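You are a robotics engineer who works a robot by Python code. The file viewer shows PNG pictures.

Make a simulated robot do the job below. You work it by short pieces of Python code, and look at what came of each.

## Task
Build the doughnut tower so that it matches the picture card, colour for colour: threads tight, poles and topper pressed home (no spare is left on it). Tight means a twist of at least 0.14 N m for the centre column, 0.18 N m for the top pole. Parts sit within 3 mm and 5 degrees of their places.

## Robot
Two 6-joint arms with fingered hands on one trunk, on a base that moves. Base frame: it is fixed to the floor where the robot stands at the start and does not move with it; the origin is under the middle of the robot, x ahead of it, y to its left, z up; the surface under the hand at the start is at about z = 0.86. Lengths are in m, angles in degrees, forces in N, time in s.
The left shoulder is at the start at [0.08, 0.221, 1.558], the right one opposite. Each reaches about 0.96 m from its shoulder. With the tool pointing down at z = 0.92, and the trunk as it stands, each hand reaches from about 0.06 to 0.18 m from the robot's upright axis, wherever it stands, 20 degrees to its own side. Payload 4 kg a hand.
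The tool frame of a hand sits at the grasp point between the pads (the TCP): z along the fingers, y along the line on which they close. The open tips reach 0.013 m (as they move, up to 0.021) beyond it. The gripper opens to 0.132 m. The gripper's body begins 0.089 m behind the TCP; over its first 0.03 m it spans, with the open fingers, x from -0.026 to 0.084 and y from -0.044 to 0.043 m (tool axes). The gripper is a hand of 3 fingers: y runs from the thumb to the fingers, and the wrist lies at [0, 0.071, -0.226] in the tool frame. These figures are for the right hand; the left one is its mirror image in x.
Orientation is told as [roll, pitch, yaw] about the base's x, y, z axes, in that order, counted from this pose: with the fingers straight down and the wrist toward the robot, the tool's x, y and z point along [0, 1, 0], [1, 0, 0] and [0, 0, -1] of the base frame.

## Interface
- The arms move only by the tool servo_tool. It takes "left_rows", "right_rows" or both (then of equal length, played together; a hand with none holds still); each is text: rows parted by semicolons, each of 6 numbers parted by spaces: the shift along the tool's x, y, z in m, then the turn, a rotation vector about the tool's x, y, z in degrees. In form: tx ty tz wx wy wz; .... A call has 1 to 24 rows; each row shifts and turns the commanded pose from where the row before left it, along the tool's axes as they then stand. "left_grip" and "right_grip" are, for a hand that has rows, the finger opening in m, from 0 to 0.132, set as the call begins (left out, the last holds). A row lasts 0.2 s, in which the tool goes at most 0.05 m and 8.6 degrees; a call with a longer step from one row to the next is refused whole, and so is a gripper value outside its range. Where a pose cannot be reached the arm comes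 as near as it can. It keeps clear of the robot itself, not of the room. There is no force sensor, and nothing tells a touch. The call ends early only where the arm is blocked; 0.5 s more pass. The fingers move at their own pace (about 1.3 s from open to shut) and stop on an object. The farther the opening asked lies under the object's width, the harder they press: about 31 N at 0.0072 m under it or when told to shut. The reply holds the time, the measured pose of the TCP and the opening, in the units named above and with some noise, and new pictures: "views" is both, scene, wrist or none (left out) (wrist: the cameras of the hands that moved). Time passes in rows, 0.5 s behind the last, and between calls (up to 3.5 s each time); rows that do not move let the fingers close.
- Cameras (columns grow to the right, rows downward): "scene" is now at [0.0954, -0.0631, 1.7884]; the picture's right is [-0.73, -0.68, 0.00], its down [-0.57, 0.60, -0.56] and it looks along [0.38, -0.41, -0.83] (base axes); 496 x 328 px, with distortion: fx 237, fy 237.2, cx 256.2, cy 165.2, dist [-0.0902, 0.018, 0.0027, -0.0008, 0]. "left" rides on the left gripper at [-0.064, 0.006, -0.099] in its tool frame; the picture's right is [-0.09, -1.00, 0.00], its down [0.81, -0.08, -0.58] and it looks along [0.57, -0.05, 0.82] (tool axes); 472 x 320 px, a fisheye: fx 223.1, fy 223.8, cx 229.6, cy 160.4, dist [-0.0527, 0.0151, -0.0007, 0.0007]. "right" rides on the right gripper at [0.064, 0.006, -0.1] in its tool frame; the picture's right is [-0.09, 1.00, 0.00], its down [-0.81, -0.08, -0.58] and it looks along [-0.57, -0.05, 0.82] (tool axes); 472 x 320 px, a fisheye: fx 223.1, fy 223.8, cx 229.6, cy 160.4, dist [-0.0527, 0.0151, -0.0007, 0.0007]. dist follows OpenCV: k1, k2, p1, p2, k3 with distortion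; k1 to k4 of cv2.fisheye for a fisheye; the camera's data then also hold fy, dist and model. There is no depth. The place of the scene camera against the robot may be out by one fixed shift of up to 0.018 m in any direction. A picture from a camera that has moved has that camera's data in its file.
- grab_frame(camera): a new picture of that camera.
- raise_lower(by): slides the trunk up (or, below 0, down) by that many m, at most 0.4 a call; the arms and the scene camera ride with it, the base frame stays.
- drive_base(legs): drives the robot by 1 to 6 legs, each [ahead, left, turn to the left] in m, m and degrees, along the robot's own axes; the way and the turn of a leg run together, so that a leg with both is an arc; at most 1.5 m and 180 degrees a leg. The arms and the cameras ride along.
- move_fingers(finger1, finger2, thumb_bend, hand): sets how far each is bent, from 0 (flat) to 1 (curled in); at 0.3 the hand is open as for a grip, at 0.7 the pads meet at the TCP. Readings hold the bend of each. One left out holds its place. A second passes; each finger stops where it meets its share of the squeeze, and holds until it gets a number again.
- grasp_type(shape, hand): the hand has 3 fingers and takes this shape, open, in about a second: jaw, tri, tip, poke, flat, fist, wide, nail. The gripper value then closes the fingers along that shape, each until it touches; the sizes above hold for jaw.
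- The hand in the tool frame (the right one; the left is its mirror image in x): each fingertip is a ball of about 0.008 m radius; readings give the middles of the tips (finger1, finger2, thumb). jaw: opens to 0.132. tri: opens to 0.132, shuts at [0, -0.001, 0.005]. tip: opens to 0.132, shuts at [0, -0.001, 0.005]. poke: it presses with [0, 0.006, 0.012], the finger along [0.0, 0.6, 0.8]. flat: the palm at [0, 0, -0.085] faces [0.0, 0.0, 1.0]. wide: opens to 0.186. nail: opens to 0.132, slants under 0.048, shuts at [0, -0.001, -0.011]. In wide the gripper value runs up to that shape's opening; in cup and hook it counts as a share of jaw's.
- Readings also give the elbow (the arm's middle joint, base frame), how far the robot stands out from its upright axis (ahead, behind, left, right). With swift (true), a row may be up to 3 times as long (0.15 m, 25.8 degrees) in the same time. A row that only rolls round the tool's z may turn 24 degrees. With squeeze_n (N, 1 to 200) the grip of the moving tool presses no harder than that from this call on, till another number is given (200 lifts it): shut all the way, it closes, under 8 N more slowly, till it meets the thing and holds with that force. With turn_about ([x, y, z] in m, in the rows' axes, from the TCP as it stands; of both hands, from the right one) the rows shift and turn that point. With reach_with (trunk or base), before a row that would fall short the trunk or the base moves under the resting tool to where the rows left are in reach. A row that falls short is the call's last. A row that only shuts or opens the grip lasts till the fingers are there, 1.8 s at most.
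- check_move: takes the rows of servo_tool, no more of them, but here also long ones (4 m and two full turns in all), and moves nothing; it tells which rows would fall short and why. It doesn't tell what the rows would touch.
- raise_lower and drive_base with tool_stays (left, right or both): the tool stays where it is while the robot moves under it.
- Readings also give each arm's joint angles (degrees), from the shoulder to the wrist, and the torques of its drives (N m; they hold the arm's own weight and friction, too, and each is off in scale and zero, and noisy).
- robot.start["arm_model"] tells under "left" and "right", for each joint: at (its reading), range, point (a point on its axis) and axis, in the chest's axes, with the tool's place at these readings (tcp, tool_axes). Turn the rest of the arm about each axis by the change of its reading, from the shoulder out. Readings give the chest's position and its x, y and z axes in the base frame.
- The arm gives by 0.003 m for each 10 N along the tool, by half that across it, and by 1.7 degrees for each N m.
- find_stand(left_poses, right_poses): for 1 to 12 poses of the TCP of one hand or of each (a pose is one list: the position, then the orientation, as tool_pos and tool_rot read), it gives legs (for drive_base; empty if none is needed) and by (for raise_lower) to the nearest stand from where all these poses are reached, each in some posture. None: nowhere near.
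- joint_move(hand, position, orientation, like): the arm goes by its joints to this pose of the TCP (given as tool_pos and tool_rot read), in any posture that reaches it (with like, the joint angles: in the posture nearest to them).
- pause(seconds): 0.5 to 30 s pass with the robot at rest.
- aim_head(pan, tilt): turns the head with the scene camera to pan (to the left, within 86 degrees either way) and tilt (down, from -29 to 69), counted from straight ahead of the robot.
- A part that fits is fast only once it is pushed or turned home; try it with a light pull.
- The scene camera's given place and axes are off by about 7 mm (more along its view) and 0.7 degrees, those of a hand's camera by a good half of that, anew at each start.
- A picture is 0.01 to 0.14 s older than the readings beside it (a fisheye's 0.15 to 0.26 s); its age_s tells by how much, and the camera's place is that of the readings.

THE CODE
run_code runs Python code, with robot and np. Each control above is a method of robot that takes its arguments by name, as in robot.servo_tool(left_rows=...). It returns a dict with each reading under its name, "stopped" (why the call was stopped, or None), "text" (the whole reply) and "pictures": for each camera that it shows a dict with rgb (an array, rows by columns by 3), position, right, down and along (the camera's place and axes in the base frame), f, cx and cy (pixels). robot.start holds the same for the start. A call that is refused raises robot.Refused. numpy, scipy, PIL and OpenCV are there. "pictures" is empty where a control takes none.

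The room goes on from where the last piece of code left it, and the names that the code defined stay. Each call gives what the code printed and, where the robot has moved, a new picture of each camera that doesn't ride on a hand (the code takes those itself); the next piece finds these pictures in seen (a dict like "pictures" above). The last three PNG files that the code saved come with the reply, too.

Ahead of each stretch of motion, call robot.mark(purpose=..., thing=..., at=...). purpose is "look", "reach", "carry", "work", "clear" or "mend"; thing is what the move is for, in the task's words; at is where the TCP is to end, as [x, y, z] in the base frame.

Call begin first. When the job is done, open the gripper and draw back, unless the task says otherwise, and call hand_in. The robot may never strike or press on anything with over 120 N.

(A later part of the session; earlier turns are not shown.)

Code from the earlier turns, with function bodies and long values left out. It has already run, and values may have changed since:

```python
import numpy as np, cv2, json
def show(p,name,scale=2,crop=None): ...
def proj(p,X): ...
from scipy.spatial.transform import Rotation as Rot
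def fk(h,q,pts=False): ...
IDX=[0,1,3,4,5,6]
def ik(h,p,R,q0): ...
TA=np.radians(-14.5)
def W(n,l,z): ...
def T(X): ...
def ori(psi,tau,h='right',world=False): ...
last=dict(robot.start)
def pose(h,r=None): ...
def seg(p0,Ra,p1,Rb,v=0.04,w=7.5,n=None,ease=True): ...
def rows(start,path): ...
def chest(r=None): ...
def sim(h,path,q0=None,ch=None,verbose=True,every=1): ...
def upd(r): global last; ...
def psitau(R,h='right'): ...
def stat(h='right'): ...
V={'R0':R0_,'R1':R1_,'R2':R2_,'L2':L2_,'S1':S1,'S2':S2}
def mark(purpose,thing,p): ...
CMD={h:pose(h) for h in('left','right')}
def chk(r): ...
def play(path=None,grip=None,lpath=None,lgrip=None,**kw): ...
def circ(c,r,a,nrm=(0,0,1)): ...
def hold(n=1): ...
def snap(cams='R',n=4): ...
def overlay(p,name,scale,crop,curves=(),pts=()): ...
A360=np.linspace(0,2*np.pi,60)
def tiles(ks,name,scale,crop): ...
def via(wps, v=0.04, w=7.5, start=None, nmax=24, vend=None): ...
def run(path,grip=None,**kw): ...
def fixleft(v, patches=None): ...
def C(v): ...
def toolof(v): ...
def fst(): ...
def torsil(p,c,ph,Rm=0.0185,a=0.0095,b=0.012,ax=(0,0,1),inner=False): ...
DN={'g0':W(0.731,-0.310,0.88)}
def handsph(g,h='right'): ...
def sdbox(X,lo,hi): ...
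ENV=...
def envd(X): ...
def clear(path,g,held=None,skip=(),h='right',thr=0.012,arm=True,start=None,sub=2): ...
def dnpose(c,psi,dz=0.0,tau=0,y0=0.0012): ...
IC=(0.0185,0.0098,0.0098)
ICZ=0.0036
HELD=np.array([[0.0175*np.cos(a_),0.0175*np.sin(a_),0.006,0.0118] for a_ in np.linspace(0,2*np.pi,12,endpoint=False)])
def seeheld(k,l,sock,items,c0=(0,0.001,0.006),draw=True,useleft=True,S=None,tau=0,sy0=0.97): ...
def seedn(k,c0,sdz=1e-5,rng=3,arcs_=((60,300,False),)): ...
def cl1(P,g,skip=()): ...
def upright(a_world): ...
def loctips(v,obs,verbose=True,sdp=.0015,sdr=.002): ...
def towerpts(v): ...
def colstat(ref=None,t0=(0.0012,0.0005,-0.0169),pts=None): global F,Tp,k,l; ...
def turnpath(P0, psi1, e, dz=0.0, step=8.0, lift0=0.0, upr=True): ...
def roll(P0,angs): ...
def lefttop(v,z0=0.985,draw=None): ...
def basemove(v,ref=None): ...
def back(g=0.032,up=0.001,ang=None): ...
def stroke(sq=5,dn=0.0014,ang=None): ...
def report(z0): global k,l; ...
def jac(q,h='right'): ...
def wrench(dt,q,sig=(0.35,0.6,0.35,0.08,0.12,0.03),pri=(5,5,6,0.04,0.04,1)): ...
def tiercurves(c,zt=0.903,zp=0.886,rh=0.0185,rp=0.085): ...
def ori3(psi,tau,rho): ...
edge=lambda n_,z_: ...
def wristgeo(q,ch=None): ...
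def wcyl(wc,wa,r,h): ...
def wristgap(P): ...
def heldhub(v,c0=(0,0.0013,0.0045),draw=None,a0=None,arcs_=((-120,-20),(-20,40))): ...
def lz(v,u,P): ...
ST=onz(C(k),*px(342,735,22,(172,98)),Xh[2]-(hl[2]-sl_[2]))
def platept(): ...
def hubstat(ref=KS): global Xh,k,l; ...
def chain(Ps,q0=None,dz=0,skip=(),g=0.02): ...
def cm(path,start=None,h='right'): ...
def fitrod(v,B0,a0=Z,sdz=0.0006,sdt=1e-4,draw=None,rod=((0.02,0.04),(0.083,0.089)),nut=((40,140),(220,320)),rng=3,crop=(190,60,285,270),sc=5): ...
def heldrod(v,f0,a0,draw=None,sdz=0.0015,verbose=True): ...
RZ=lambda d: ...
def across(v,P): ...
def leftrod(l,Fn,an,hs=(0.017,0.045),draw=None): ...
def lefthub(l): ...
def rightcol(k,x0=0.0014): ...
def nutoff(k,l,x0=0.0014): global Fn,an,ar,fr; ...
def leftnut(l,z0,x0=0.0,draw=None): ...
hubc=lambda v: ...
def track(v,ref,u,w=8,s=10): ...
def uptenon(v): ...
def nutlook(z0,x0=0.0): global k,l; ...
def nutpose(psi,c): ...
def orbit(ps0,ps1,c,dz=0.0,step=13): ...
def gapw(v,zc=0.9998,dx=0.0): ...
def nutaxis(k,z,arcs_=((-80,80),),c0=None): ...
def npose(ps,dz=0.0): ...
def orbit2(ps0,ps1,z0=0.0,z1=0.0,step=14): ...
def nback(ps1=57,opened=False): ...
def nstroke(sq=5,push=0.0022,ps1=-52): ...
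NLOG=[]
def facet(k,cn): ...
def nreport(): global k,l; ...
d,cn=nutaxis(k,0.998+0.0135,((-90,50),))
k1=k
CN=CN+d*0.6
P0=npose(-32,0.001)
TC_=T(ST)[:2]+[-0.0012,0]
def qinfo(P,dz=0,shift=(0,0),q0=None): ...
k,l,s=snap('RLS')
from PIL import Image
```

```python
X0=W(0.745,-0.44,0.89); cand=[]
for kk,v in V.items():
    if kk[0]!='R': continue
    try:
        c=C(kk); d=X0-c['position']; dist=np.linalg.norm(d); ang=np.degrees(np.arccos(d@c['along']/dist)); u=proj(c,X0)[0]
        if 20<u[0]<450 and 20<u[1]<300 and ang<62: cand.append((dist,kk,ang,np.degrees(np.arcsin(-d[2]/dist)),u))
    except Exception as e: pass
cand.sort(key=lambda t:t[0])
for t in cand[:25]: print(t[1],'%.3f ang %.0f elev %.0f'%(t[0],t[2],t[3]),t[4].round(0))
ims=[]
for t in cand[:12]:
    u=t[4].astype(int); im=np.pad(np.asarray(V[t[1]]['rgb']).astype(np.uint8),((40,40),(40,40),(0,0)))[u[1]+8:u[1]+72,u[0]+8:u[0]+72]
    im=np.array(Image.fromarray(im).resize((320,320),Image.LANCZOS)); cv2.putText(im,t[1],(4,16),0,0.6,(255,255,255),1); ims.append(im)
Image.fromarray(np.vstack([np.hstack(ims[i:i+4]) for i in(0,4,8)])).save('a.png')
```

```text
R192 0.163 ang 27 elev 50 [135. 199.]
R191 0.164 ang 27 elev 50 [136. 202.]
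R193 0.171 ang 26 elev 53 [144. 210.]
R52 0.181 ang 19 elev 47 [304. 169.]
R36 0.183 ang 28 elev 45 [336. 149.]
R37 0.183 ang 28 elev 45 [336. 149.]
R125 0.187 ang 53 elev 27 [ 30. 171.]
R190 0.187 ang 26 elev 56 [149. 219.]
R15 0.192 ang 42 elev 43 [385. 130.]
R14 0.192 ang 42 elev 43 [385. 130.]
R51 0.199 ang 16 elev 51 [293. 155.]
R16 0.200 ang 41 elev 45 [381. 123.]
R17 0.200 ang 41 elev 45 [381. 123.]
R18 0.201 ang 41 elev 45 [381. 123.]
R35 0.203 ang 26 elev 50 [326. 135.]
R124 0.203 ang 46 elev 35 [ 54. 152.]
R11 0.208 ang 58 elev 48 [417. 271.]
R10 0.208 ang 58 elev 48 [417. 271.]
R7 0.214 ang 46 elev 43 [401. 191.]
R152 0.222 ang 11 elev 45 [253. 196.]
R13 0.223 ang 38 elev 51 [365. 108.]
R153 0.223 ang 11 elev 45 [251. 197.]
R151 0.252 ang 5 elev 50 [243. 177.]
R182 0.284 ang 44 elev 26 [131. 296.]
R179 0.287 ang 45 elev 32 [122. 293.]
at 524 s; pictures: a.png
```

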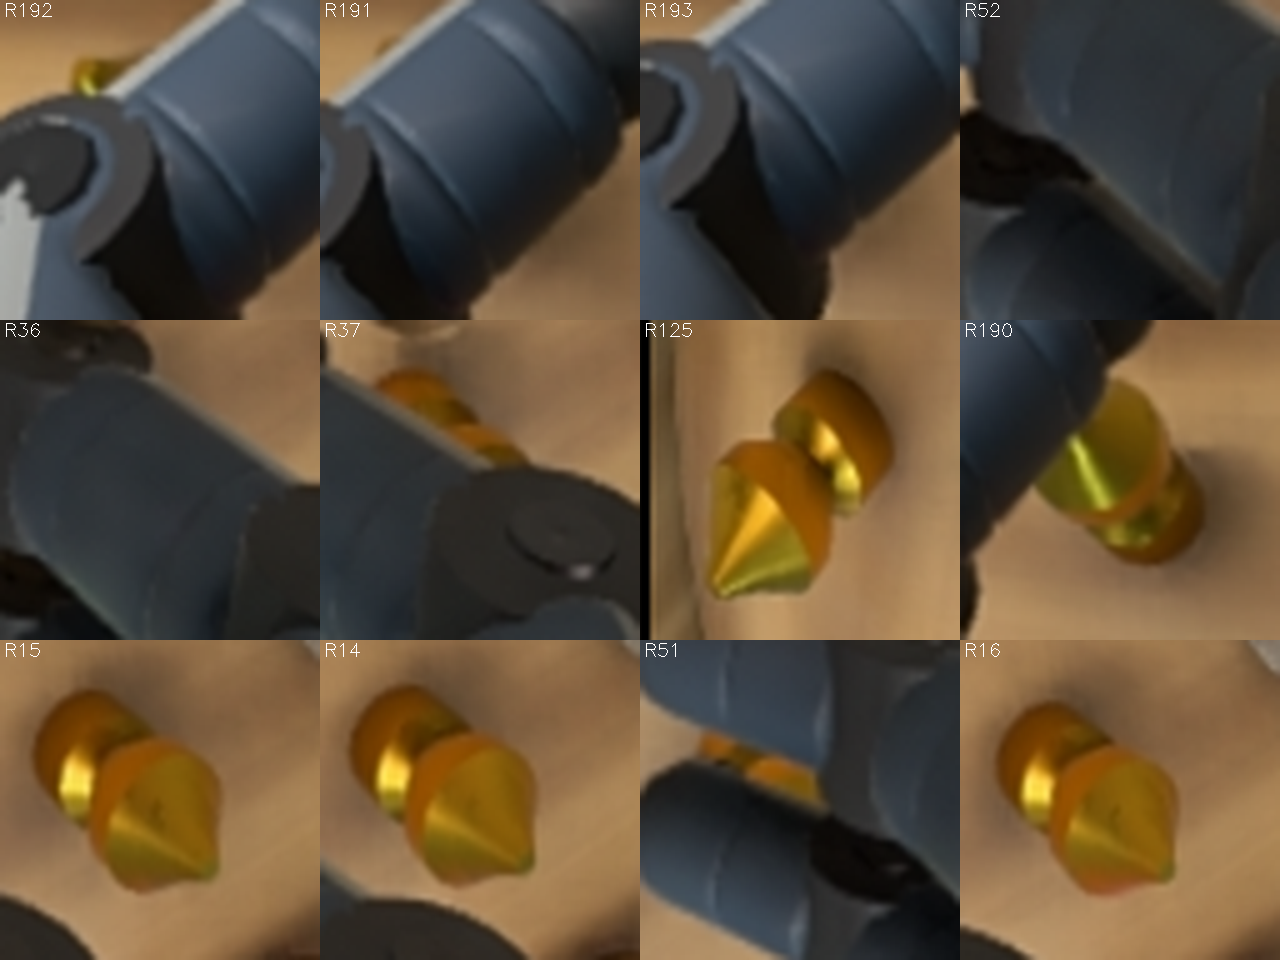

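```python
def rect(kk,X,half=(0.02,0.032),s=10,up=(0,0,1)):
    c=C(kk) if isinstance(kk,str) else kk; d=X-c['position']; d/=np.linalg.norm(d); ex=np.cross(d,up); ex/=np.linalg.norm(ex); ey=np.cross(ex,d)
    xs=np.arange(-half[0],half[0],0.001/s); ys=np.arange(half[1],-half[1],-0.001/s); U,Vv=np.meshgrid(xs,ys)
    P=X+U.reshape(-1,1)*ex+Vv.reshape(-1,1)*ey; uv=proj(c,P).reshape(U.shape+(2,)).astype(np.float32)
    im=cv2.remap(np.asarray(c['rgb'],np.float32),uv[...,0],uv[...,1],cv2.INTER_CUBIC)
    def topix(Y):
        Y=np.atleast_2d(Y); r=Y-c['position']; r=r*((X-c['position'])@d/(r@d))[:,None]+c['position']-X
        return np.c_[(r@ex+half[0])*1000*s,(half[1]-r@ey)*1000*s]
    return np.clip(im,0,255).astype(np.uint8).copy(),topix
def drawr(im,topix,curves,col=(0,255,255)):
    for X in curves: cv2.polylines(im,[(topix(X)*16).astype(np.int32)],False,col,1,cv2.LINE_AA,4)
ims=[]
for kk in ['R125','R15','R124','R182','R7','R152']:
    im,tp=rect(kk,W(0.745,-0.44,0.892),s=9); cv2.putText(im,kk,(4,16),0,0.6,(255,255,255),1)
    drawr(im,tp,[np.array([W(0.745,-0.44,z)+d_ for d_ in([0,0,0],[0,0,0.0005])]) for z in np.arange(0.8705,0.925,0.005)])
    ims.append(im)
Image.fromarray(np.vstack([np.hstack(ims[:3]),np.hstack(ims[3:])])).save('a.png')
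```

```text
at 524 s; pictures: a.png
```

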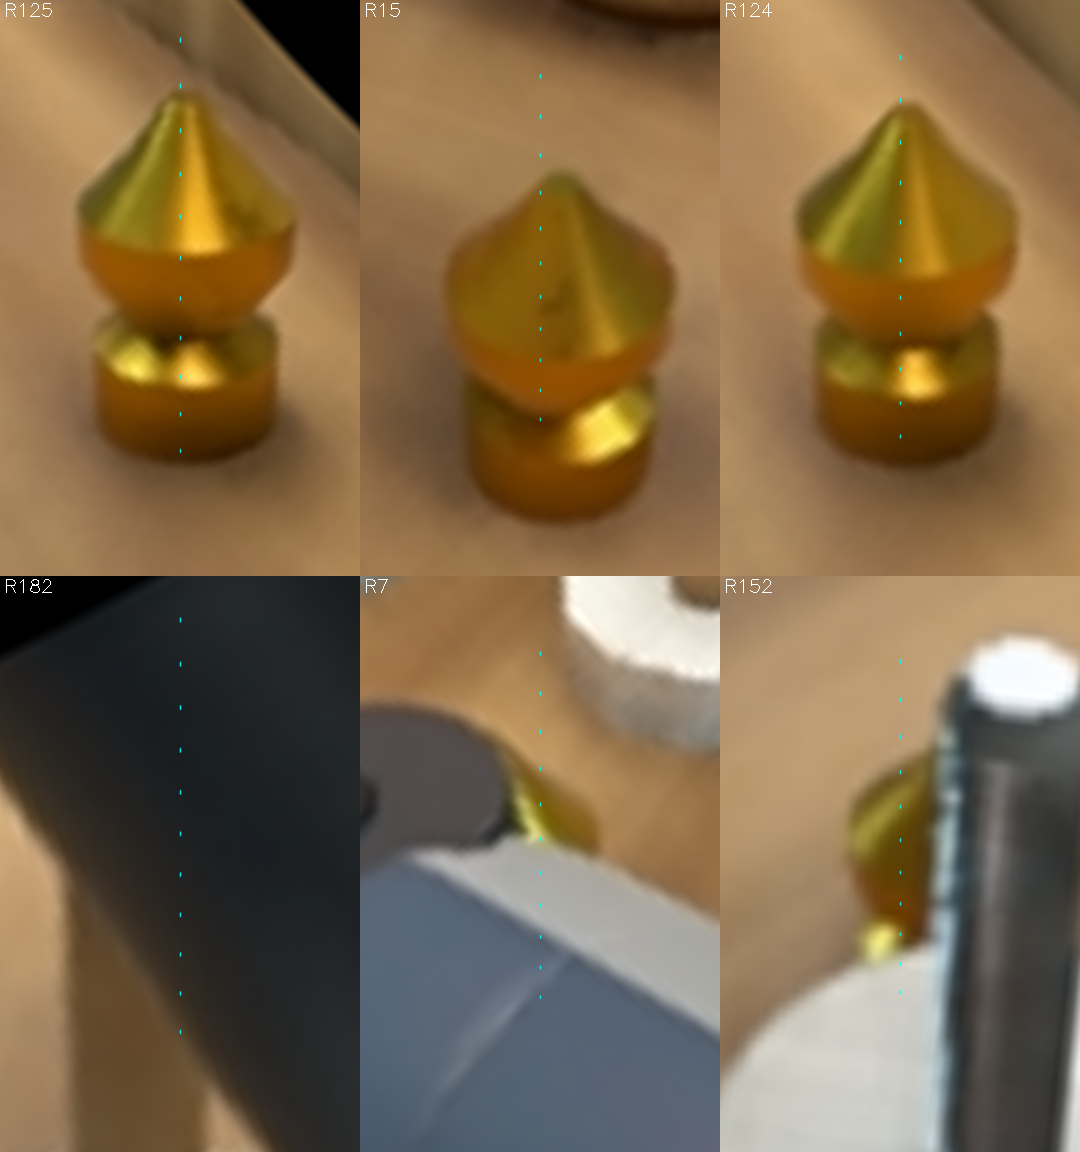

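```python
hd=np.radians(-14)
for back in (0.10,0.12):
    sh=(-back*np.cos(hd),-back*np.sin(hd)); print('back',back,np.round(sh,3))
    for nm in ('pA2','pA4','wB2','cA5'):
        for psi in (-60,-45,-30,-15,0):
            P=dnpose(DN[nm],psi,0.0035,26)
            print(' ',nm,psi,qinfo(P,0,sh),[(n_,round(d*1000)) for n_,d in cl1(P,0.066,skip=(nm,))[:2]])
def wristgap2(P,sh=(0,0),dz=0):
    cp,cR=chest(); cp=cp+W(*sh,dz); q,e=ik('right',cR.T@(P[0]-cp),cR.T@P[1],np.array([-20,30,0,70,10,-80,150.]))
    _,_,J=fk('right',q,True); return q,e,cR@J[5]+cp,cR@J[3]+cp
```

```text
back 0.1 [-0.097  0.024]
  pA2 -60 j1 13 j2 -3 j6 -51 in 4 [('wB2', -3), ('tray', 0)]
  pA2 -45 j1 18 j2 -3 j6 -58 in 7 [('tray', 0), ('wB2', 4)]
  pA2 -30 j1 23 j2 -2 j6 -70 in 5 [('tray', 0), ('table', 11)]
  pA2 -15 j1 27 j2 0 j6 -82 in -2 [('tray', 0), ('table', 11)]
  pA2 0 j1 29 j2 4 j6 -94 in -15 [('tray', 0), ('table', 11)]
  pA4 -60 j1 34 j2 6 j6 -58 in -23 [('tray', 0), ('table', 11)]
  pA4 -45 j1 38 j2 8 j6 -69 in -32 [('tray', 0), ('table', 11)]
  pA4 -30 j1 42 j2 11 j6 -80 in -47 [('tray', 0), ('cA5', 5)]
  pA4 -15 j1 44 j2 15 j6 -92 in -68 [('tray', 0), ('cA5', 3)]
  pA4 0 j1 45 j2 20 j6 -102 in -92 [('tray', 0), ('cA5', 1)]
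  wB2 -60 j1 16 j2 -15 j6 -51 in 27 [('tray', 3), ('pA2', 9)]
  wB2 -45 j1 23 j2 -14 j6 -60 in 37 [('tray', 0), ('table', 11)]
  wB2 -30 j1 29 j2 -12 j6 -73 in 39 [('tray', 0), ('table', 11)]
  wB2 -15 j1 33 j2 -9 j6 -87 in 33 [('tray', 0), ('table', 11)]
  wB2 0 j1 36 j2 -5 j6 -100 in 20 [('tray', 0), ('table', 11)]
  cA5 -60 j1 43 j2 14 j6 -60 in -62 [('gB5', -4), ('tray', 0)]
  cA5 -45 j1 46 j2 16 j6 -71 in -76 [('tray', 0), ('gB5', 3)]
  cA5 -30 j1 49 j2 20 j6 -83 in -98 [('tray', 0), ('pA4', 5)]
  cA5 -15 j1 50 j2 26 j6 -93 in -124 [('pA4', -1), ('tray', 0)]
  cA5 0 j1 51 j2 33 j6 -100 in -155 [('pA4', -2), ('tray', 0)]
back 0.12 [-0.116  0.029]
  pA2 -60 j1 13 j2 0 j6 -51 in 0 [('wB2', -3), ('tray', 0)]
  pA2 -45 j1 18 j2 0 j6 -58 in 0 [('tray', 0), ('wB2', 4)]
  pA2 -30 j1 22 j2 1 j6 -69 in -2 [('tray', 0), ('table', 11)]
  pA2 -15 j1 26 j2 3 j6 -81 in -11 [('tray', 0), ('table', 11)]
  pA2 0 j1 29 j2 8 j6 -93 in -24 [('tray', 0), ('table', 11)]
  pA4 -60 j1 33 j2 9 j6 -57 in -33 [('tray', 0), ('table', 11)]
  pA4 -45 j1 37 j2 10 j6 -67 in -42 [('tray', 0), ('table', 11)]
  pA4 -30 j1 41 j2 14 j6 -79 in -58 [('tray', 0), ('cA5', 5)]
  pA4 -15 j1 43 j2 18 j6 -90 in -79 [('tray', 0), ('cA5', 3)]
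  pA4 0 j1 44 j2 23 j6 -100 in -103 [('tray', 0), ('cA5', 1)]
  wB2 -60 j1 16 j2 -11 j6 -51 in 21 [('tray', 3), ('pA2', 9)]
  wB2 -45 j1 22 j2 -11 j6 -60 in 28 [('tray', 0), ('table', 11)]
  wB2 -30 j1 28 j2 -10 j6 -73 in 29 [('tray', 0), ('table', 11)]
  wB2 -15 j1 32 j2 -6 j6 -86 in 22 [('tray', 0), ('table', 11)]
  wB2 0 j1 34 j2 -2 j6 -99 in 9 [('tray', 0), ('table', 11)]
  cA5 -60 j1 41 j2 17 j6 -59 in -73 [('gB5', -4), ('tray', 0)]
  cA5 -45 j1 45 j2 19 j6 -70 in -88 [('tray', 0), ('gB5', 3)]
  cA5 -30 j1 47 j2 23 j6 -81 in -109 [('tray', 0), ('pA4', 5)]
  cA5 -15 j1 49 j2 29 j6 -90 in -137 [('pA4', -1), ('tray', 0)]
  cA5 0 j1 50 j2 37 j6 -97 in -170 [('pA4', -2), ('tray', 0)]
at 524 s; pictures: none, as the robot has not moved
```

```python
SH=(-0.097,0.024)
def wg(P,sh=(0,0),dz=0,q0=None):
    cp,cR=chest(); cp=cp+W(*sh,dz); q,e=ik('right',cR.T@(P[0]-cp),cR.T@P[1],np.array([-20,30,0,70,10,-80,130.]) if q0 is None else q0); wc,wa=wristgeo(q,(cp,cR))
    X_=np.vstack([circ(wc+wa*h,0.036,A360,wa) for h in np.linspace(-0.038,0.038,5)])
    return '%4.0f%s j6 %d'%(sdbox(T(X_),(0.80,-1,1.279),(1.1,1,1.3)).min()*1000,'X' if e>1 else ' ',q[5])
TT=W(0.8466,-0.113,0)
for dz in (0,-0.06):
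  print('dz',dz)
  for tau in (26,30,33,36):
    print(tau,' | '.join('%d:%s s%d'%(psi,wg(dnpose(TT+[0,0,1.116],psi,0.0035,tau),SH,dz),1000*dict(cl1(dnpose(TT+[0,0,1.116],psi,0.0035,tau),0.05))['shelf']) for psi in(-75,-60,-45,-30,-15,0,15)))
```

```text
dz 0
26 -75:  26X j6 -71 s-43 | -60:  29  j6 -69 s-37 | -45:  33  j6 -69 s-33 | -30:  31  j6 -71 s-21 | -15:  23  j6 -76 s-18 | 0:   9  j6 -82 s-12 | 15:  -7  j6 -90 s-12
30 -75:  27X j6 -71 s-40 | -60:  32  j6 -68 s-31 | -45:  40  j6 -67 s-25 | -30:  41  j6 -69 s-15 | -15:  35  j6 -73 s-8 | 0:  20  j6 -80 s-1 | 15:  -1  j6 -88 s-3
33 -75:  29X j6 -70 s-38 | -60:  35  j6 -67 s-26 | -45:  46  j6 -66 s-18 | -30:  49  j6 -67 s-9 | -15:  44  j6 -71 s0 | 0:  30  j6 -78 s6 | 15:   8  j6 -86 s4
36 -75:  30X j6 -70 s-36 | -60:  39  j6 -66 s-21 | -45:  52  j6 -64 s-10 | -30:  57  j6 -65 s-2 | -15:  53  j6 -69 s7 | 0:  39  j6 -75 s7 | 15:  17  j6 -84 s7
dz -0.06
26 -75:  25X j6 -78 s-43 | -60:  29  j6 -76 s-37 | -45:  33  j6 -76 s-33 | -30:  31  j6 -78 s-21 | -15:  23  j6 -83 s-18 | 0:   9  j6 -89 s-12 | 15:  -7  j6 -96 s-12
30 -75:  26X j6 -77 s-40 | -60:  33  j6 -75 s-31 | -45:  40  j6 -74 s-25 | -30:  41  j6 -76 s-15 | -15:  34  j6 -80 s-8 | 0:  20  j6 -86 s-1 | 15:  -1  j6 -94 s-3
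33 -75:  26X j6 -76 s-38 | -60:  36  j6 -74 s-26 | -45:  46  j6 -73 s-18 | -30:  49  j6 -75 s-9 | -15:  43  j6 -78 s0 | 0:  29  j6 -84 s6 | 15:   6  j6 -92 s4
36 -75:  27X j6 -76 s-36 | -60:  39  j6 -73 s-21 | -45:  53  j6 -72 s-10 | -30:  57  j6 -73 s-2 | -15:  52  j6 -76 s7 | 0:  38  j6 -82 s7 | 15:  16  j6 -90 s7
at 524 s; pictures: none, as the robot has not moved
```

```python
p,R=CMD['right']; print(T(p),psitau(R,'right'))
pe=W(0.765,-0.105,1.045); Re=ori(-35,27)
path=via([(p+W(-0.006,0.006,0.014),ori(-48,29)),(W(0.805,-0.092,1.04),ori(-40,28)),(pe,Re)],v=0.03)
b=clear(path,0.06,thr=0.03,sub=4); print(cm(path)); print([qinfo(P,q0=np.array(last['right_joint angles'])) for P in path])
print(last['stands out'], last['robot x, y, heading'], np.degrees(TA))
```

```text
[ 0.8462 -0.1079  1.0143] (np.float64(-52.00000000000001), np.float64(29.00000000000001), np.float64(1.5902773407317584e-15))
rows 6 near: topnut 8mm(0,finger), tier 10mm(0,finger), hub 11mm(0,finger), toppole 21mm(1,finger), column 25mm(0,finger), stud 25mm(0,finger) q_end [-35.  14. 105.  -6. -72. 149.]
every row is in reach
right fingertips at the last pose, as now bent (base frame): [[0.703, -0.321, 1.043], [0.689, -0.305, 1.032], [0.734, -0.28, 1.039]]
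['j1 -33 j2 25 j6 -63 in 84', 'j1 -33 j2 24 j6 -64 in 82', 'j1 -34 j2 22 j6 -66 in 76', 'j1 -34 j2 19 j6 -68 in 68', 'j1 -34 j2 15 j6 -70 in 55', 'j1 -34 j2 13 j6 -71 in 48']
[0.698, 0.29, 0.5, 0.319] [0.1564, -0.1834, -14.0] -14.500000000000002
at 524 s; pictures: scene
```

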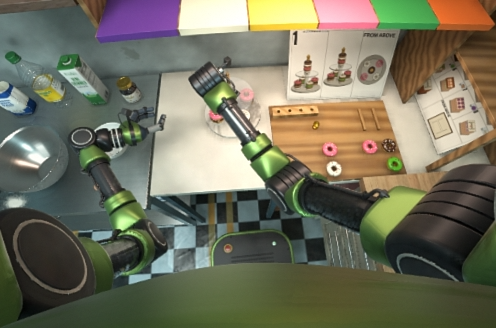

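```python
mark('clear','top pole',pe)
play(hold(),0.06,squeeze_n=8); stat(); print(last['right_fingertips'])
assert last['right_finger_gap']>0.054
run(path); stat()
for back in (0.10,0.115):
    sh=(-back,-0.001); print('back',back)
    for nm,ps in (('pA4',(-50,-45,-40)),('wB2',(-20,-10,0,5)),('cA5',(-30,-20,-10))):
        for psi in ps:
            P=dnpose(DN[nm],psi,0.0035,26)
            print(' ',nm,psi,qinfo(P,0,sh),qinfo(dnpose(DN[nm],psi,0.06,26),0,sh),[(n_,round(d*1000)) for n_,d in cl1(P,0.066,skip=(nm,'tray','table'))[:2]])
    for tau in (45,55,65):
        print(' topper',tau,[qinfo((W(0.745,-0.44,0.8965),ori(psi,tau)),0,sh) for psi in(-30,-15,0,15)])
        print(' tower',tau,[qinfo((TT+[0,0,1.125],ori(psi,tau)),0,sh) for psi in(-30,-15,0,15)])
k,l=snap('RL'); show(V[k],'a.png',2); show(V[l],'b.png',2)
```

```text
right T [ 0.8448 -0.1101  1.0116] psi,tau,roll [-51.5  29.   -0.2] err mm [-1.4 -2.2 -2.7] deg [ 0.12 -0.16  0.5 ] gap 0.0591 q [-32.9, 24.6, 0.0, 82.3, -20.5, -63.0, 166.2] chest z 1.4724 t 524.9
[[0.0124, 0.0379, 0.0044], [-0.0122, 0.0371, 0.005], [-0.0002, -0.0392, 0.0047]]
right T [ 0.7652 -0.1077  1.0414] psi,tau,roll [-34.8  26.9  -0.2] err mm [ 0.2 -2.7 -3.6] deg [ 0.22 -0.03  0.2 ] gap 0.0594 q [-34.4, 13.0, 0.0, 105.4, -6.0, -71.5, 149.0] chest z 1.4716 t 526.6
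back 0.1
  pA4 -50 j1 34 j2 5 j6 -64 in -19 j1 34 j2 5 j6 -71 in -21 [('cA5', 15), ('gB5', 30)]
  pA4 -45 j1 36 j2 6 j6 -67 in -22 j1 36 j2 6 j6 -75 in -24 [('cA5', 12), ('gB5', 28)]
  pA4 -40 j1 37 j2 6 j6 -71 in -26 j1 37 j2 7 j6 -78 in -28 [('cA5', 10), ('gB5', 25)]
  wB2 -20 j1 27 j2 -12 j6 -79 in 36 j1 27 j2 -11 j6 -86 in 34 [('counter', 34), ('pA2', 38)]
  wB2 -10 j1 30 j2 -9 j6 -88 in 31 j1 30 j2 -9 j6 -95 in 29 [('counter', 31), ('pA2', 45)]
  wB2 0 j1 32 j2 -6 j6 -97 in 23 j1 32 j2 -6 j6 -103 in 21 [('counter', 31), ('pA2', 42)]
  wB2 5 j1 33 j2 -5 j6 -101 in 18 j1 33 j2 -4 j6 -107 in 16 [('counter', 32), ('pA2', 39)]
  cA5 -30 j1 46 j2 18 j6 -82 in -82 j1 46 j2 17 j6 -89 in -81 [('pA4', 5), ('gB5', 14)]
  cA5 -20 j1 48 j2 21 j6 -89 in -98 j1 48 j2 20 j6 -96 in -96 [('pA4', 1), ('gB5', 23)]
  cA5 -10 j1 49 j2 24 j6 -96 in -116 j1 49 j2 24 j6 -102 in -113 [('pA4', -2), ('gB5', 32)]
 topper 45 ['j1 9 j2 3 j6 -41 in -3', 'j1 15 j2 5 j6 -56 in -8', 'j1 20 j2 9 j6 -72 in -20', 'j1 24 j2 15 j6 -86 in -39']
 tower 45 ['j1 -27 j2 33 j6 -57 in 92', 'j1 -23 j2 30 j6 -60 in 72', 'j1 -18 j2 29 j6 -66 in 57', 'j1 -13 j2 31 j6 -75 in 45']
 topper 55 ['j1 7 j2 0 j6 -30 in 0', 'j1 15 j2 1 j6 -48 in -3', 'j1 21 j2 6 j6 -66 in -14', 'j1 26 j2 13 j6 -82 in -36']
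 tower 55 ['j1 -29 j2 29 j6 -49 in 89', 'j1 -25 j2 25 j6 -50 in 67', 'j1 -19 j2 24 j6 -56 in 50', 'j1 -13 j2 26 j6 -66 in 38']
 topper 65 ['j1 6 j2 0 j6 -19 in 0', 'j1 15 j2 0 j6 -42 in 0', 'j1 22 j2 4 j6 -63 in -12', 'j1 27 j2 12 j6 -80 in -36']
 tower 65 ['j1 -31 j2 26 j6 -40 in 86', 'j1 -26 j2 22 j6 -38 in 61', 'j1 -20 j2 20 j6 -45 in 43', 'j1 -13 j2 21 j6 -57 in 32']
back 0.115
  pA4 -50 j1 33 j2 7 j6 -63 in -26 j1 33 j2 7 j6 -70 in -27 [('cA5', 15), ('gB5', 30)]
  pA4 -45 j1 34 j2 8 j6 -66 in -29 j1 34 j2 8 j6 -74 in -30 [('cA5', 12), ('gB5', 28)]
  pA4 -40 j1 36 j2 8 j6 -70 in -33 j1 36 j2 9 j6 -77 in -34 [('cA5', 10), ('gB5', 25)]
  wB2 -20 j1 26 j2 -10 j6 -78 in 29 j1 26 j2 -9 j6 -85 in 27 [('counter', 34), ('pA2', 38)]
  wB2 -10 j1 29 j2 -7 j6 -87 in 24 j1 29 j2 -7 j6 -94 in 22 [('counter', 31), ('pA2', 45)]
  wB2 0 j1 31 j2 -5 j6 -96 in 16 j1 31 j2 -4 j6 -102 in 14 [('counter', 31), ('pA2', 42)]
  wB2 5 j1 31 j2 -3 j6 -100 in 11 j1 31 j2 -2 j6 -106 in 9 [('counter', 32), ('pA2', 39)]
  cA5 -30 j1 45 j2 19 j6 -81 in -88 j1 45 j2 19 j6 -87 in -87 [('pA4', 5), ('gB5', 14)]
  cA5 -20 j1 46 j2 23 j6 -88 in -104 j1 46 j2 22 j6 -94 in -102 [('pA4', 1), ('gB5', 23)]
  cA5 -10 j1 47 j2 26 j6 -94 in -122 j1 47 j2 25 j6 -101 in -118 [('pA4', -2), ('gB5', 32)]
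 topper 45 ['j1 9 j2 5 j6 -41 in -5', 'j1 15 j2 7 j6 -55 in -12', 'j1 20 j2 11 j6 -71 in -24', 'j1 23 j2 17 j6 -85 in -44']
 tower 45 ['j1 -26 j2 35 j6 -55 in 95', 'j1 -22 j2 32 j6 -58 in 75', 'j1 -18 j2 31 j6 -65 in 59', 'j1 -13 j2 33 j6 -74 in 47']
 topper 55 ['j1 7 j2 2 j6 -29 in -2', 'j1 15 j2 4 j6 -47 in -6', 'j1 21 j2 8 j6 -65 in -19', 'j1 25 j2 15 j6 -81 in -41']
 tower 55 ['j1 -29 j2 31 j6 -47 in 93', 'j1 -24 j2 27 j6 -48 in 70', 'j1 -18 j2 26 j6 -55 in 52', 'j1 -13 j2 28 j6 -66 in 40']
 topper 65 ['j1 6 j2 1 j6 -19 in -1', 'j1 15 j2 2 j6 -41 in -4', 'j1 22 j2 7 j6 -62 in -17', 'j1 26 j2 15 j6 -79 in -42']
 tower 65 ['j1 -30 j2 28 j6 -39 in 90', 'j1 -25 j2 24 j6 -37 in 64', 'j1 -19 j2 22 j6 -44 in 46', 'j1 -13 j2 23 j6 -57 in 34']
at 527 s; pictures: scene, a.png, b.png
```

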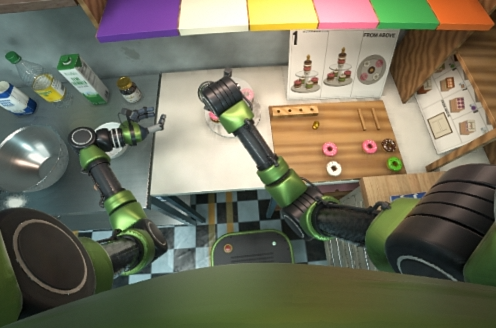

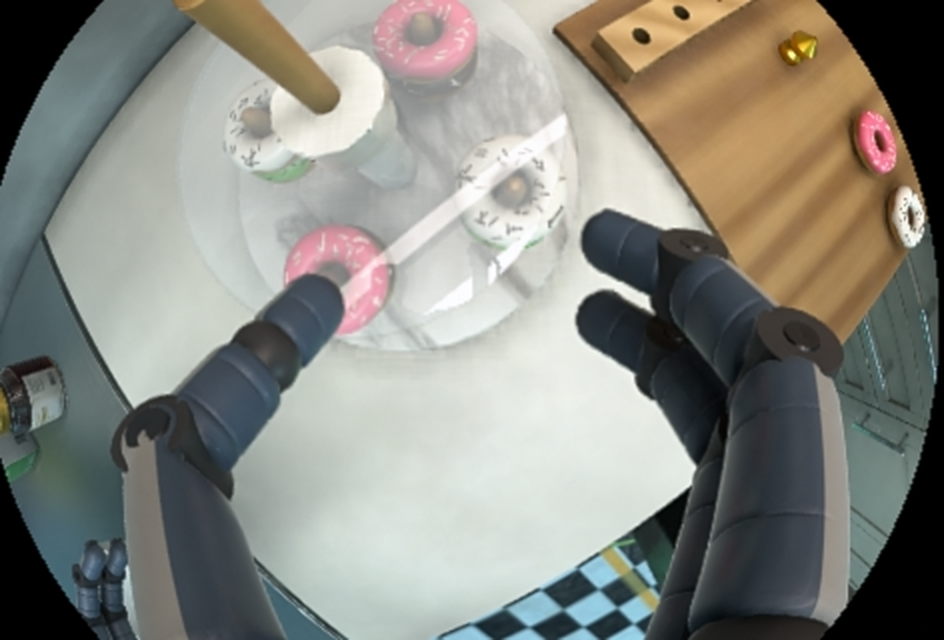

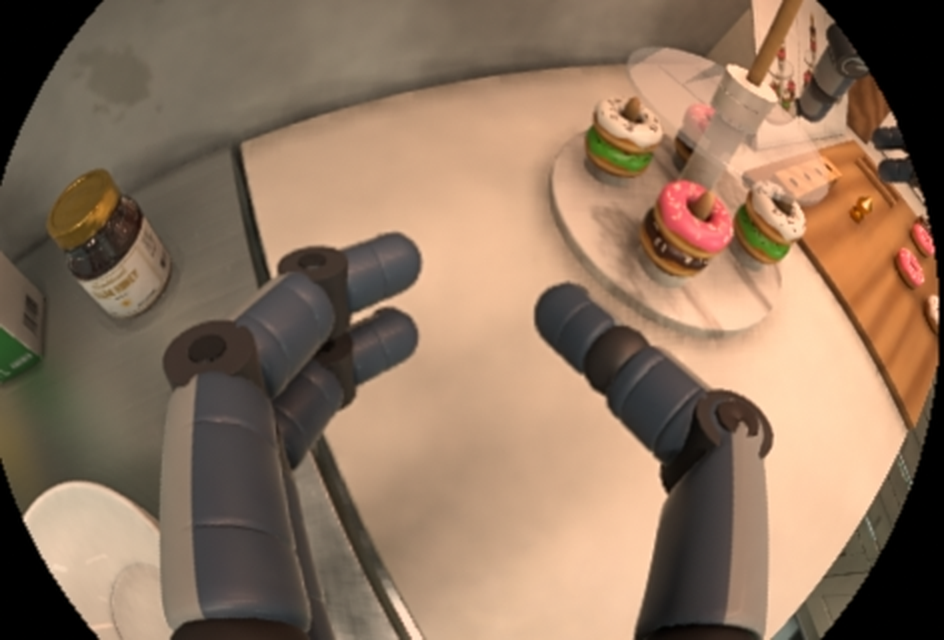

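```python
mark('reach','pink doughnut',dnpose(DN['pA4'],-45,0.0035,26)[0])
b0=np.array(last['robot x, y, heading']); pl0=pose('left'); pr0=pose('right')
r=upd(robot.drive_base(legs=[[-0.11,0,0]],tool_stays='left')); chk(r); b1=np.array(last['robot x, y, heading'])
Q=Rot.from_euler('z',b1[2]-b0[2],degrees=True).as_matrix()
CMD['right']=(np.r_[b1[:2],0]+Q@(CMD['right'][0]-np.r_[b0[:2],0]),Q@CMD['right'][1])
print('base',b1,T(np.r_[b1[:2],0])); stat(); stat('left'); print('left moved',T(pose('left')[0]-pl0[0])*1000); print(r['text'][:300])
k,l=snap('RL'); show(V[k],'a.png',2); show(V[l],'b.png',2)
```

```text
base [  0.0514  -0.1575 -14.2   ] [ 0.0892 -0.1396  0.    ]
right T [ 0.6546 -0.108   1.042 ] psi,tau,roll [-34.9  26.9  -0.2] err mm [-2.4  0.2 -3. ] deg [ 0.22 -0.03  0.3 ] gap 0.0594 q [-34.4, 12.9, 0.0, 105.5, -6.1, -71.7, 149.1] chest z 1.4728 t 529.5
left T [0.772  0.1433 1.0054] psi,tau,roll [-29.8  64.2   0.2] err mm [-0.4  0.9 -2.4] deg [ 0.04 -0.14  0.1 ] gap 0.0302 q [25.3, 21.3, 0.0, 70.2, 70.4, -98.3, 15.6] chest z 1.4728 t 529.5
left moved [-0.2654 -0.1719 -0.6   ]
t: 529.5
left_tool_pos: [0.7833, -0.0546, 1.0054]
left_tool_rot: [-64.2, -0.2, 45.7]
left_finger_gap: 0.0302
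left_shape: jaw
left_bend: [0.61, 0.61, 0.61]
left_fingertips: [[-0.0122, 0.0228, 0.004], [0.0127, 0.0231, 0.0053], [0.0004, -0.0243, 0.0037]]
left_joint angles: [25.3, 21.3, 0.0, 70.2, 70.4,
at 530 s; pictures: scene, a.png, b.png
```

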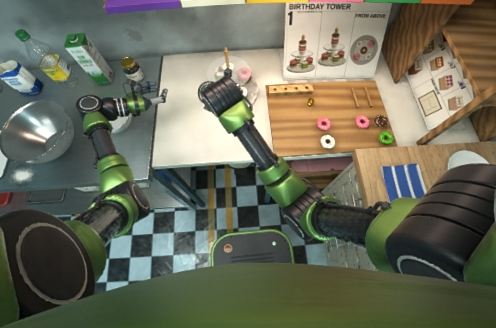

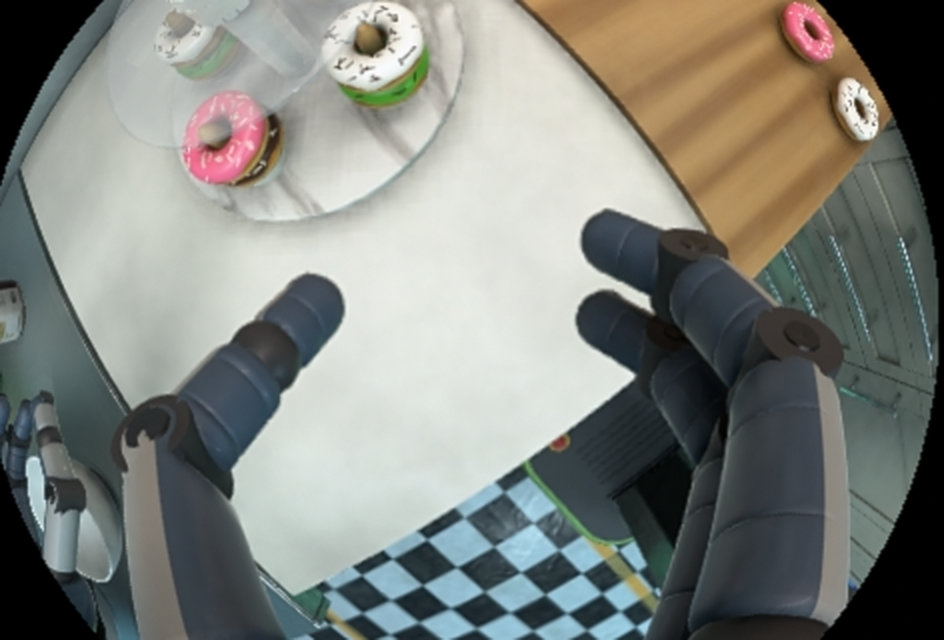

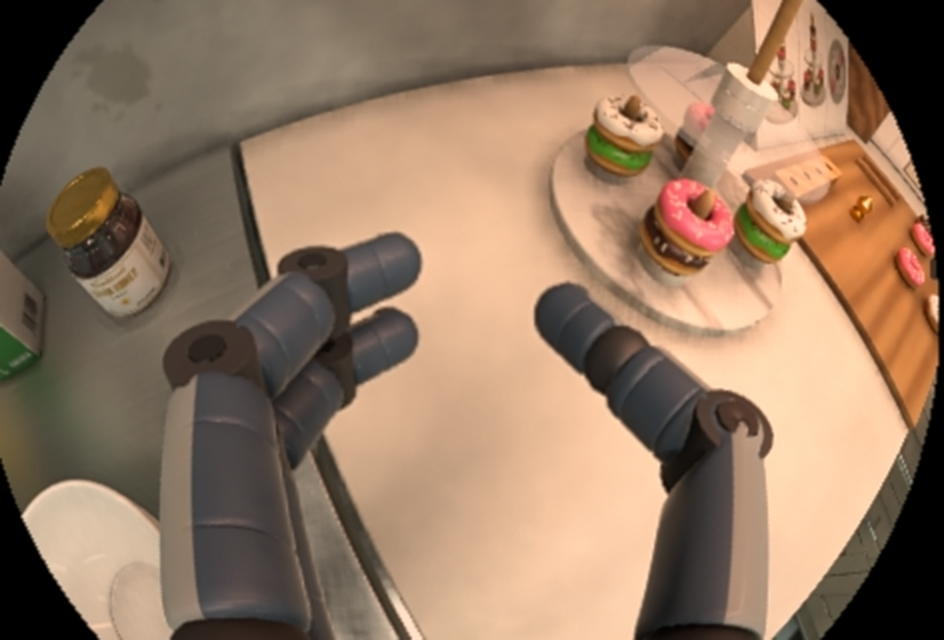

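```python
def camat(P,h='left'):
    c=dict(V[l]); pt,Rt=pose('left'); Qr=P[1]@Rt.T
    c=dict(C(l)); c['position']=P[0]+Qr@(c['position']-pt)
    for a in('right','down','along'): c[a]=Qr@np.array(c[a])
    return c
cp,cR=chest(); ql=np.array(last['left_joint angles'])
for camp in (W(0.79,0.09,1.11),W(0.80,0.10,1.125)):
  for tau in (85,95):
    for psi in (-30,-45,-60):
        R=ori(psi,tau,'left'); p=camp-R@np.array([-0.064,0.006,-0.099]); q,e=ik('left',cR.T@(p-cp),cR.T@R,ql); c=camat((p,R))
        S=handsph(0.03,'left'); X=p+S[:,:3]@R.T; d=sorted([(round(float((v-S[:,3]).min())*1000),n_) for n_,v in envd(X).items()])[:2]
        Pr=dnpose(TT+[0,0,1.05],-5,0.0035,30); Sr=handsph(0.07); Xr=Pr[0]+Sr[:,:3]@Pr[1].T
        dh=(np.linalg.norm(X[:,None]-Xr[None],axis=2)-S[:,3][:,None]-Sr[:,3][None]).min()
        print(T(camp),tau,psi,T(p).round(3),q[IDX].round(0),'e%.0f'%e,d,'hands %.0f'%(dh*1000),proj(c,np.array([TT+[0,0,z] for z in(1.145,1.0985,1.0115,0.95)])).round(0).tolist())
```

```text
[0.79 0.09 1.11] 85 -30 [0.868 0.038 1.038] [ 13.  34.  41.  88. -83. -11.] e0 [(53, 'tier'), (96, 'poleNL')] hands 52 [[420.0, 23.0], [407.0, 71.0], [374.0, 151.0], [350.0, 193.0]]
[0.79 0.09 1.11] 85 -45 [0.852 0.02  1.038] [ 14.  49.  12.  82. -95. -26.] e4 [(48, 'tier'), (86, 'topnut')] hands 45 [[361.0, -1.0], [352.0, 46.0], [328.0, 127.0], [310.0, 171.0]]
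[0.79 0.09 1.11] 85 -60 [0.831 0.006 1.038] [  13.   51.   12.   75. -103.  -26.] e23 [(46, 'tier'), (80, 'topnut')] hands 43 [[300.0, -18.0], [293.0, 28.0], [277.0, 110.0], [267.0, 157.0]]
[0.79 0.09 1.11] 95 -30 [0.877 0.033 1.055] [ 12.  42.  23.  97. -85. -29.] e0 [(63, 'tier'), (95, 'topnut')] hands 42 [[411.0, 49.0], [401.0, 99.0], [371.0, 182.0], [349.0, 226.0]]
[0.79 0.09 1.11] 95 -45 [0.859 0.012 1.055] [ 13.  48.  12.  89. -95. -32.] e15 [(60, 'tier'), (85, 'topnut')] hands 30 [[353.0, 31.0], [346.0, 79.0], [324.0, 162.0], [308.0, 208.0]]
[0.79 0.09 1.11] 95 -60 [ 0.837 -0.003  1.055] [  13.   50.   12.   82. -104.  -30.] e32 [(56, 'tier'), (78, 'topnut')] hands 23 [[294.0, 17.0], [288.0, 64.0], [274.0, 148.0], [264.0, 195.0]]
[0.8   0.1   1.125] 85 -30 [0.878 0.048 1.053] [ 14.  36.  40.  88. -83. -10.] e0 [(71, 'tier'), (110, 'topnut')] hands 57 [[428.0, 46.0], [413.0, 92.0], [378.0, 166.0], [354.0, 204.0]]
[0.8   0.1   1.125] 85 -45 [0.862 0.03  1.053] [ 14.  51.  12.  82. -96. -24.] e6 [(65, 'tier'), (100, 'topnut')] hands 48 [[371.0, 19.0], [360.0, 64.0], [335.0, 140.0], [317.0, 181.0]]
[0.8   0.1   1.125] 85 -60 [0.841 0.016 1.053] [  14.   52.   12.   75. -104.  -24.] e24 [(62, 'tier'), (92, 'topnut')] hands 40 [[311.0, 0.0], [303.0, 45.0], [286.0, 122.0], [275.0, 165.0]]
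[0.8   0.1   1.125] 95 -30 [0.887 0.043 1.07 ] [ 13.  44.  22.  96. -86. -28.] e0 [(82, 'tier'), (111, 'topnut')] hands 52 [[420.0, 71.0], [408.0, 119.0], [376.0, 197.0], [354.0, 237.0]]
[0.8   0.1   1.125] 95 -45 [0.869 0.022 1.07 ] [ 13.  50.  12.  89. -95. -30.] e16 [(77, 'tier'), (99, 'toppole')] hands 38 [[364.0, 50.0], [355.0, 97.0], [332.0, 175.0], [315.0, 217.0]]
[0.8   0.1   1.125] 95 -60 [0.847 0.007 1.07 ] [  13.   51.   12.   82. -104.  -29.] e33 [(75, 'tier'), (88, 'toppole')] hands 26 [[305.0, 35.0], [298.0, 81.0], [283.0, 160.0], [272.0, 203.0]]
at 530 s; pictures: none, as the robot has not moved
```

```python
RL_=ori(-36,88,'left'); pL=W(0.765,0.085,1.115)-RL_@np.array([-0.064,0.006,-0.099]); c=camat((pL,RL_))
print(T(pL),proj(c,np.array([TT+[0,0,z] for z in(1.145,1.0985,1.0115,0.95)])).round(0).tolist())
ph,Rh=dnpose(DN['pA4'],-45,0.034,26)
path=via([(W(0.655,-0.35,1.02),ori(-40,26)),(W(0.638,-0.60,0.955),Rh),(ph,Rh)])
lpath=seg(*CMD['left'],pL,RL_,n=len(path))
b=clear(path,0.066,thr=0.04); bl=clear(lpath,0.03,h='left',thr=0.07)
print([qinfo(P) for P in path[::2]])
r=robot.check_move(right_rows=rows(CMD['right'],path),left_rows=rows(CMD['left'],lpath)); print(r['text'][:500]); sim('left',lpath,every=5);
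```

```text
[0.8397 0.0233 1.0476] [[367.0, 17.0], [357.0, 63.0], [333.0, 143.0], [315.0, 186.0]]
rows 16 near: pA4 17mm(15,finger), cA5 28mm(15,finger), tray 31mm(15,finger) q_end [ 35.   7.  92.  37. -71.  87.]
rows 16 near: tier 58mm(15,finger) q_end [ 13.  32.  45.  88. -89. -12.]
['j1 -33 j2 13 j6 -71 in 44', 'j1 -26 j2 8 j6 -72 in 24', 'j1 -14 j2 3 j6 -72 in 6', 'j1 -2 j2 1 j6 -73 in 0', 'j1 8 j2 0 j6 -73 in 0', 'j1 19 j2 1 j6 -74 in -3', 'j1 28 j2 4 j6 -74 in -12', 'j1 33 j2 6 j6 -72 in -23']
every row is in reach
left fingertips at the last pose, as now bent (base frame): [[0.839, -0.177, 1.059], [0.839, -0.176, 1.035], [0.802, -0.206, 1.047]]
right fingertips at the last pose, as now bent (base frame): [[0.436, -0.795, 0.918], [0.425, -0.777, 0.907], [0.497, -0.746, 0.914]]
0 [ 25.  22.  68.  71. -98.  15.] err 0.0 elbow [0.323 0.157 1.14 ] wrist [0.633 0.302 1.105]
5 [ 21.  24.  63.  76. -94.   8.] err 0.0 elbow [0.335 0.151 1.145] wrist [0.651 0.276 1.09 ]
10 [ 17.  27.  54.  83. -91.  -3.] err 0.0 elbow [0.359 0.142 1.157] wrist [0.677 0.24  1.07 ]
15 [ 13.  32.  45.  88. -89. -12.] err 0.0 elbow [0.385 0.137 1.173] wrist [0.699 0.213 1.055]
at 530 s; pictures: scene
```

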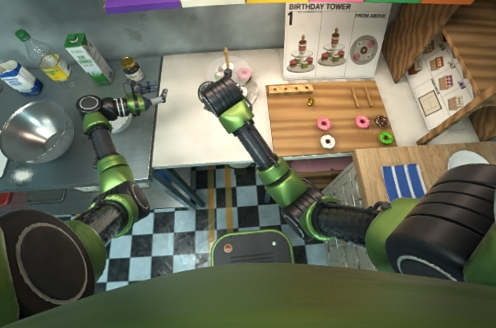

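```python
LOLD=l; fixleft(l)
pL=W(0.765,0.093,1.117)-RL_@np.array([-0.064,0.006,-0.099]); lpath=seg(*CMD['left'],pL,RL_,n=len(path))
mark('reach','pink doughnut',dnpose(DN['pA4'],-45,0.0035,26)[0])
play(path,0.066,lpath=lpath,squeeze_n=8); stat(); stat('left')
k,l=snap('RL')
c,res=seedn(k,DN['pA4']); off=toolof(k)[0]-CMD['right'][0]
print('seen - noted',(T(c-DN['pA4'])*1000).round(1),res,'hand off',(T(off)*1000).round(1))
overlay(C(k),'a.png',4,(110,30,370,240),[torsil(C(k),c+[0,0,ICZ],A360,*IC,inner=i) for i in(False,True)])
overlay(C(l),'b.png',3,(140,0,472,260),[circ(TT+[0,0,z],r_,A360) for z,r_ in((1.0985,0.004),(1.0885,0.006),(1.0115,0.0203))])
```

```text
right T [ 0.6391 -0.6235  0.9175] psi,tau,roll [-44.7  25.8   0.2] err mm [ 1.1  1.3 -4. ] deg [-0.    0.28  0.3 ] gap 0.0655 q [35.2, 7.0, 0.0, 92.3, 37.5, -71.2, 86.8] chest z 1.4721 t 534.0
left T [0.8366 0.0319 1.0495] psi,tau,roll [-36.   88.    0.3] err mm [-3.1  0.6 -0.1] deg [ 0.24 -0.18  0.  ] gap 0.0302 q [14.4, 30.3, 0.0, 47.7, 88.3, -90.4, -11.1] chest z 1.4721 t 534.0
seen - noted [ 0.3 -1.1 -1.2] [0.56] hand off [ 1.1  0.8 -5.4]
at 534 s; pictures: scene, a.png, b.png
```

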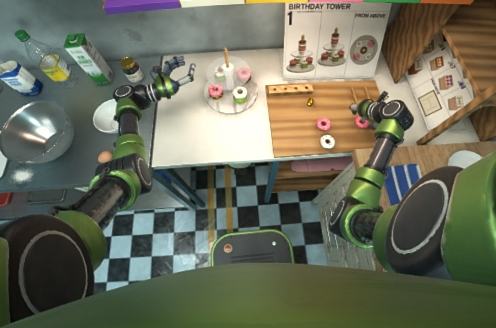

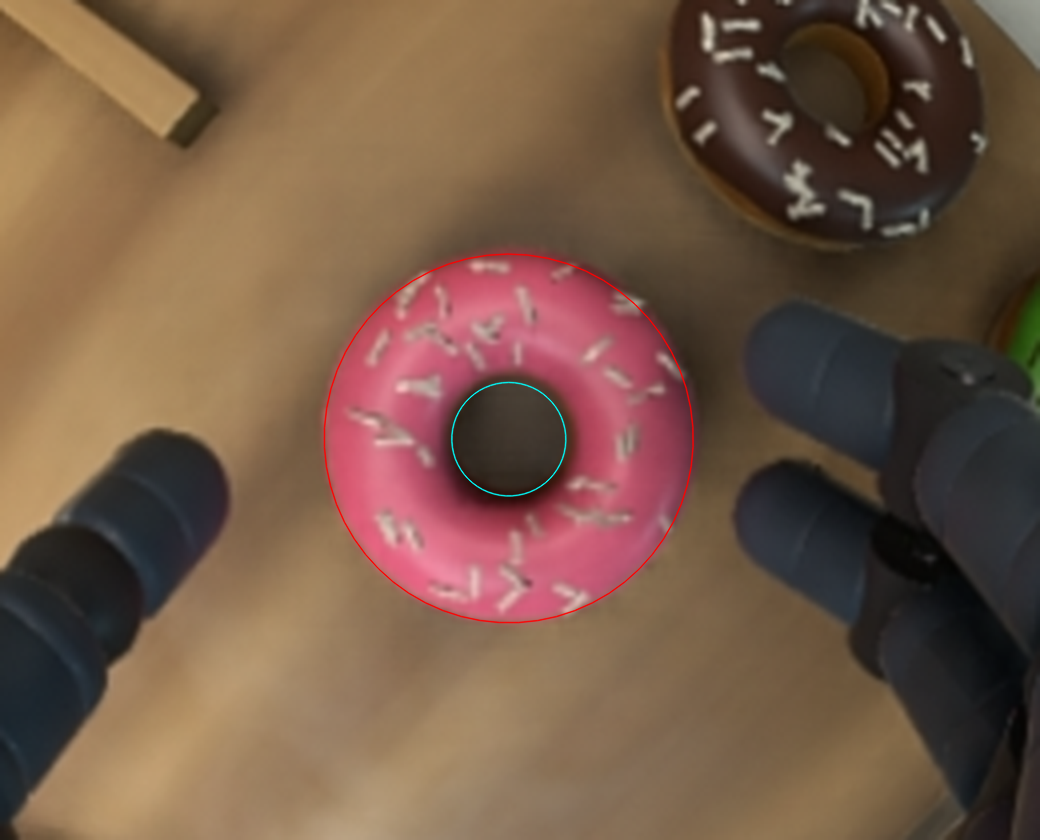

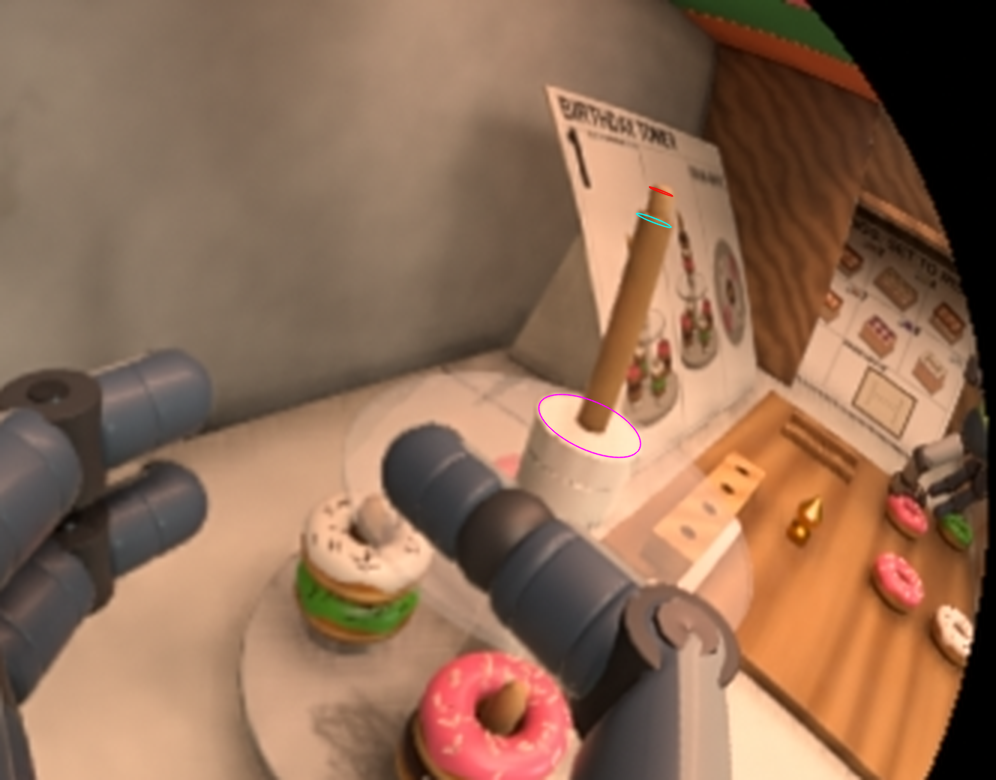

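```python
LREF2=l
def takedn2(nm,psi,tau=26,dz=0.0045,sq=2.5):
    global k
    c,res=seedn(k,DN[nm]); off=toolof(k)[0]-CMD['right'][0]; offr=pose('right')[0]-CMD['right'][0]
    print(nm,'seen - noted',(T(c-DN[nm])*1000).round(1),res,'hand off',(T(off)*1000).round(1),(T(offr)*1000).round(1))
    assert np.linalg.norm(c-DN[nm])<0.007 and max(res)<1.0
    DN[nm]=np.r_[c[:2],0.883]
    pg,Rg=dnpose(DN[nm],psi,dz,tau); pg=pg-off*[1,1,0]-[0,0,0.5*(off[2]+offr[2])]
    p,R=CMD['right']
    play([(p+(pg-p)*[0.7,0.7,0.25],Rg),(p+(pg-p)*[1,1,0.65],Rg),(p+(pg-p)*[1,1,0.92],Rg),(pg,Rg)])
    pt,Rt=pose('right'); print('balls z',[round(float((pt+Rt@np.array(t))[2]),4) for t in last['right_fingertips']])
    play(hold(),0.0,squeeze_n=sq); stat(); print(last['right_fingertips'])
mark('reach','pink doughnut',dnpose(DN['pA4'],-45,0.0045,26)[0])
takedn2('pA4',-45)
k=snap('R'); hc,X=seeheld(k,None,None,None,useleft=False,draw=False,S=DN['pA4'],tau=26,c0=(0.001,0.001,0.009))
show(V[k],'a.png',4,(110,30,370,240))
```

```text
pA4 seen - noted [ 0.3 -1.1 -1.2] [0.56] hand off [ 1.1  0.8 -5.4] [ 1.1  1.3 -4. ]
balls z [0.8926, 0.882, 0.8881]
right T [ 0.6387 -0.6257  0.8915] psi,tau,roll [-44.7  25.9   0.2] err mm [ 1.6  0.9 -5.2] deg [-0.07  0.21  0.3 ] gap 0.0496 q [35.5, 7.0, 0.0, 88.1, 38.5, -68.1, 83.8] chest z 1.4721 t 536.5
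[[0.0129, 0.0326, 0.0069], [-0.0123, 0.0331, 0.0051], [0.0002, -0.0325, 0.0041]]
in tool [-0.1  1.3  8.3] centre - socket [ 0.8 -0.7  0.7] tilt [ 2.3 -4.6] scale y,x [0.965 1.005] [0.66, 0.15, 0.23, 0.67, 0.53]
at 537 s; pictures: scene, a.png
```

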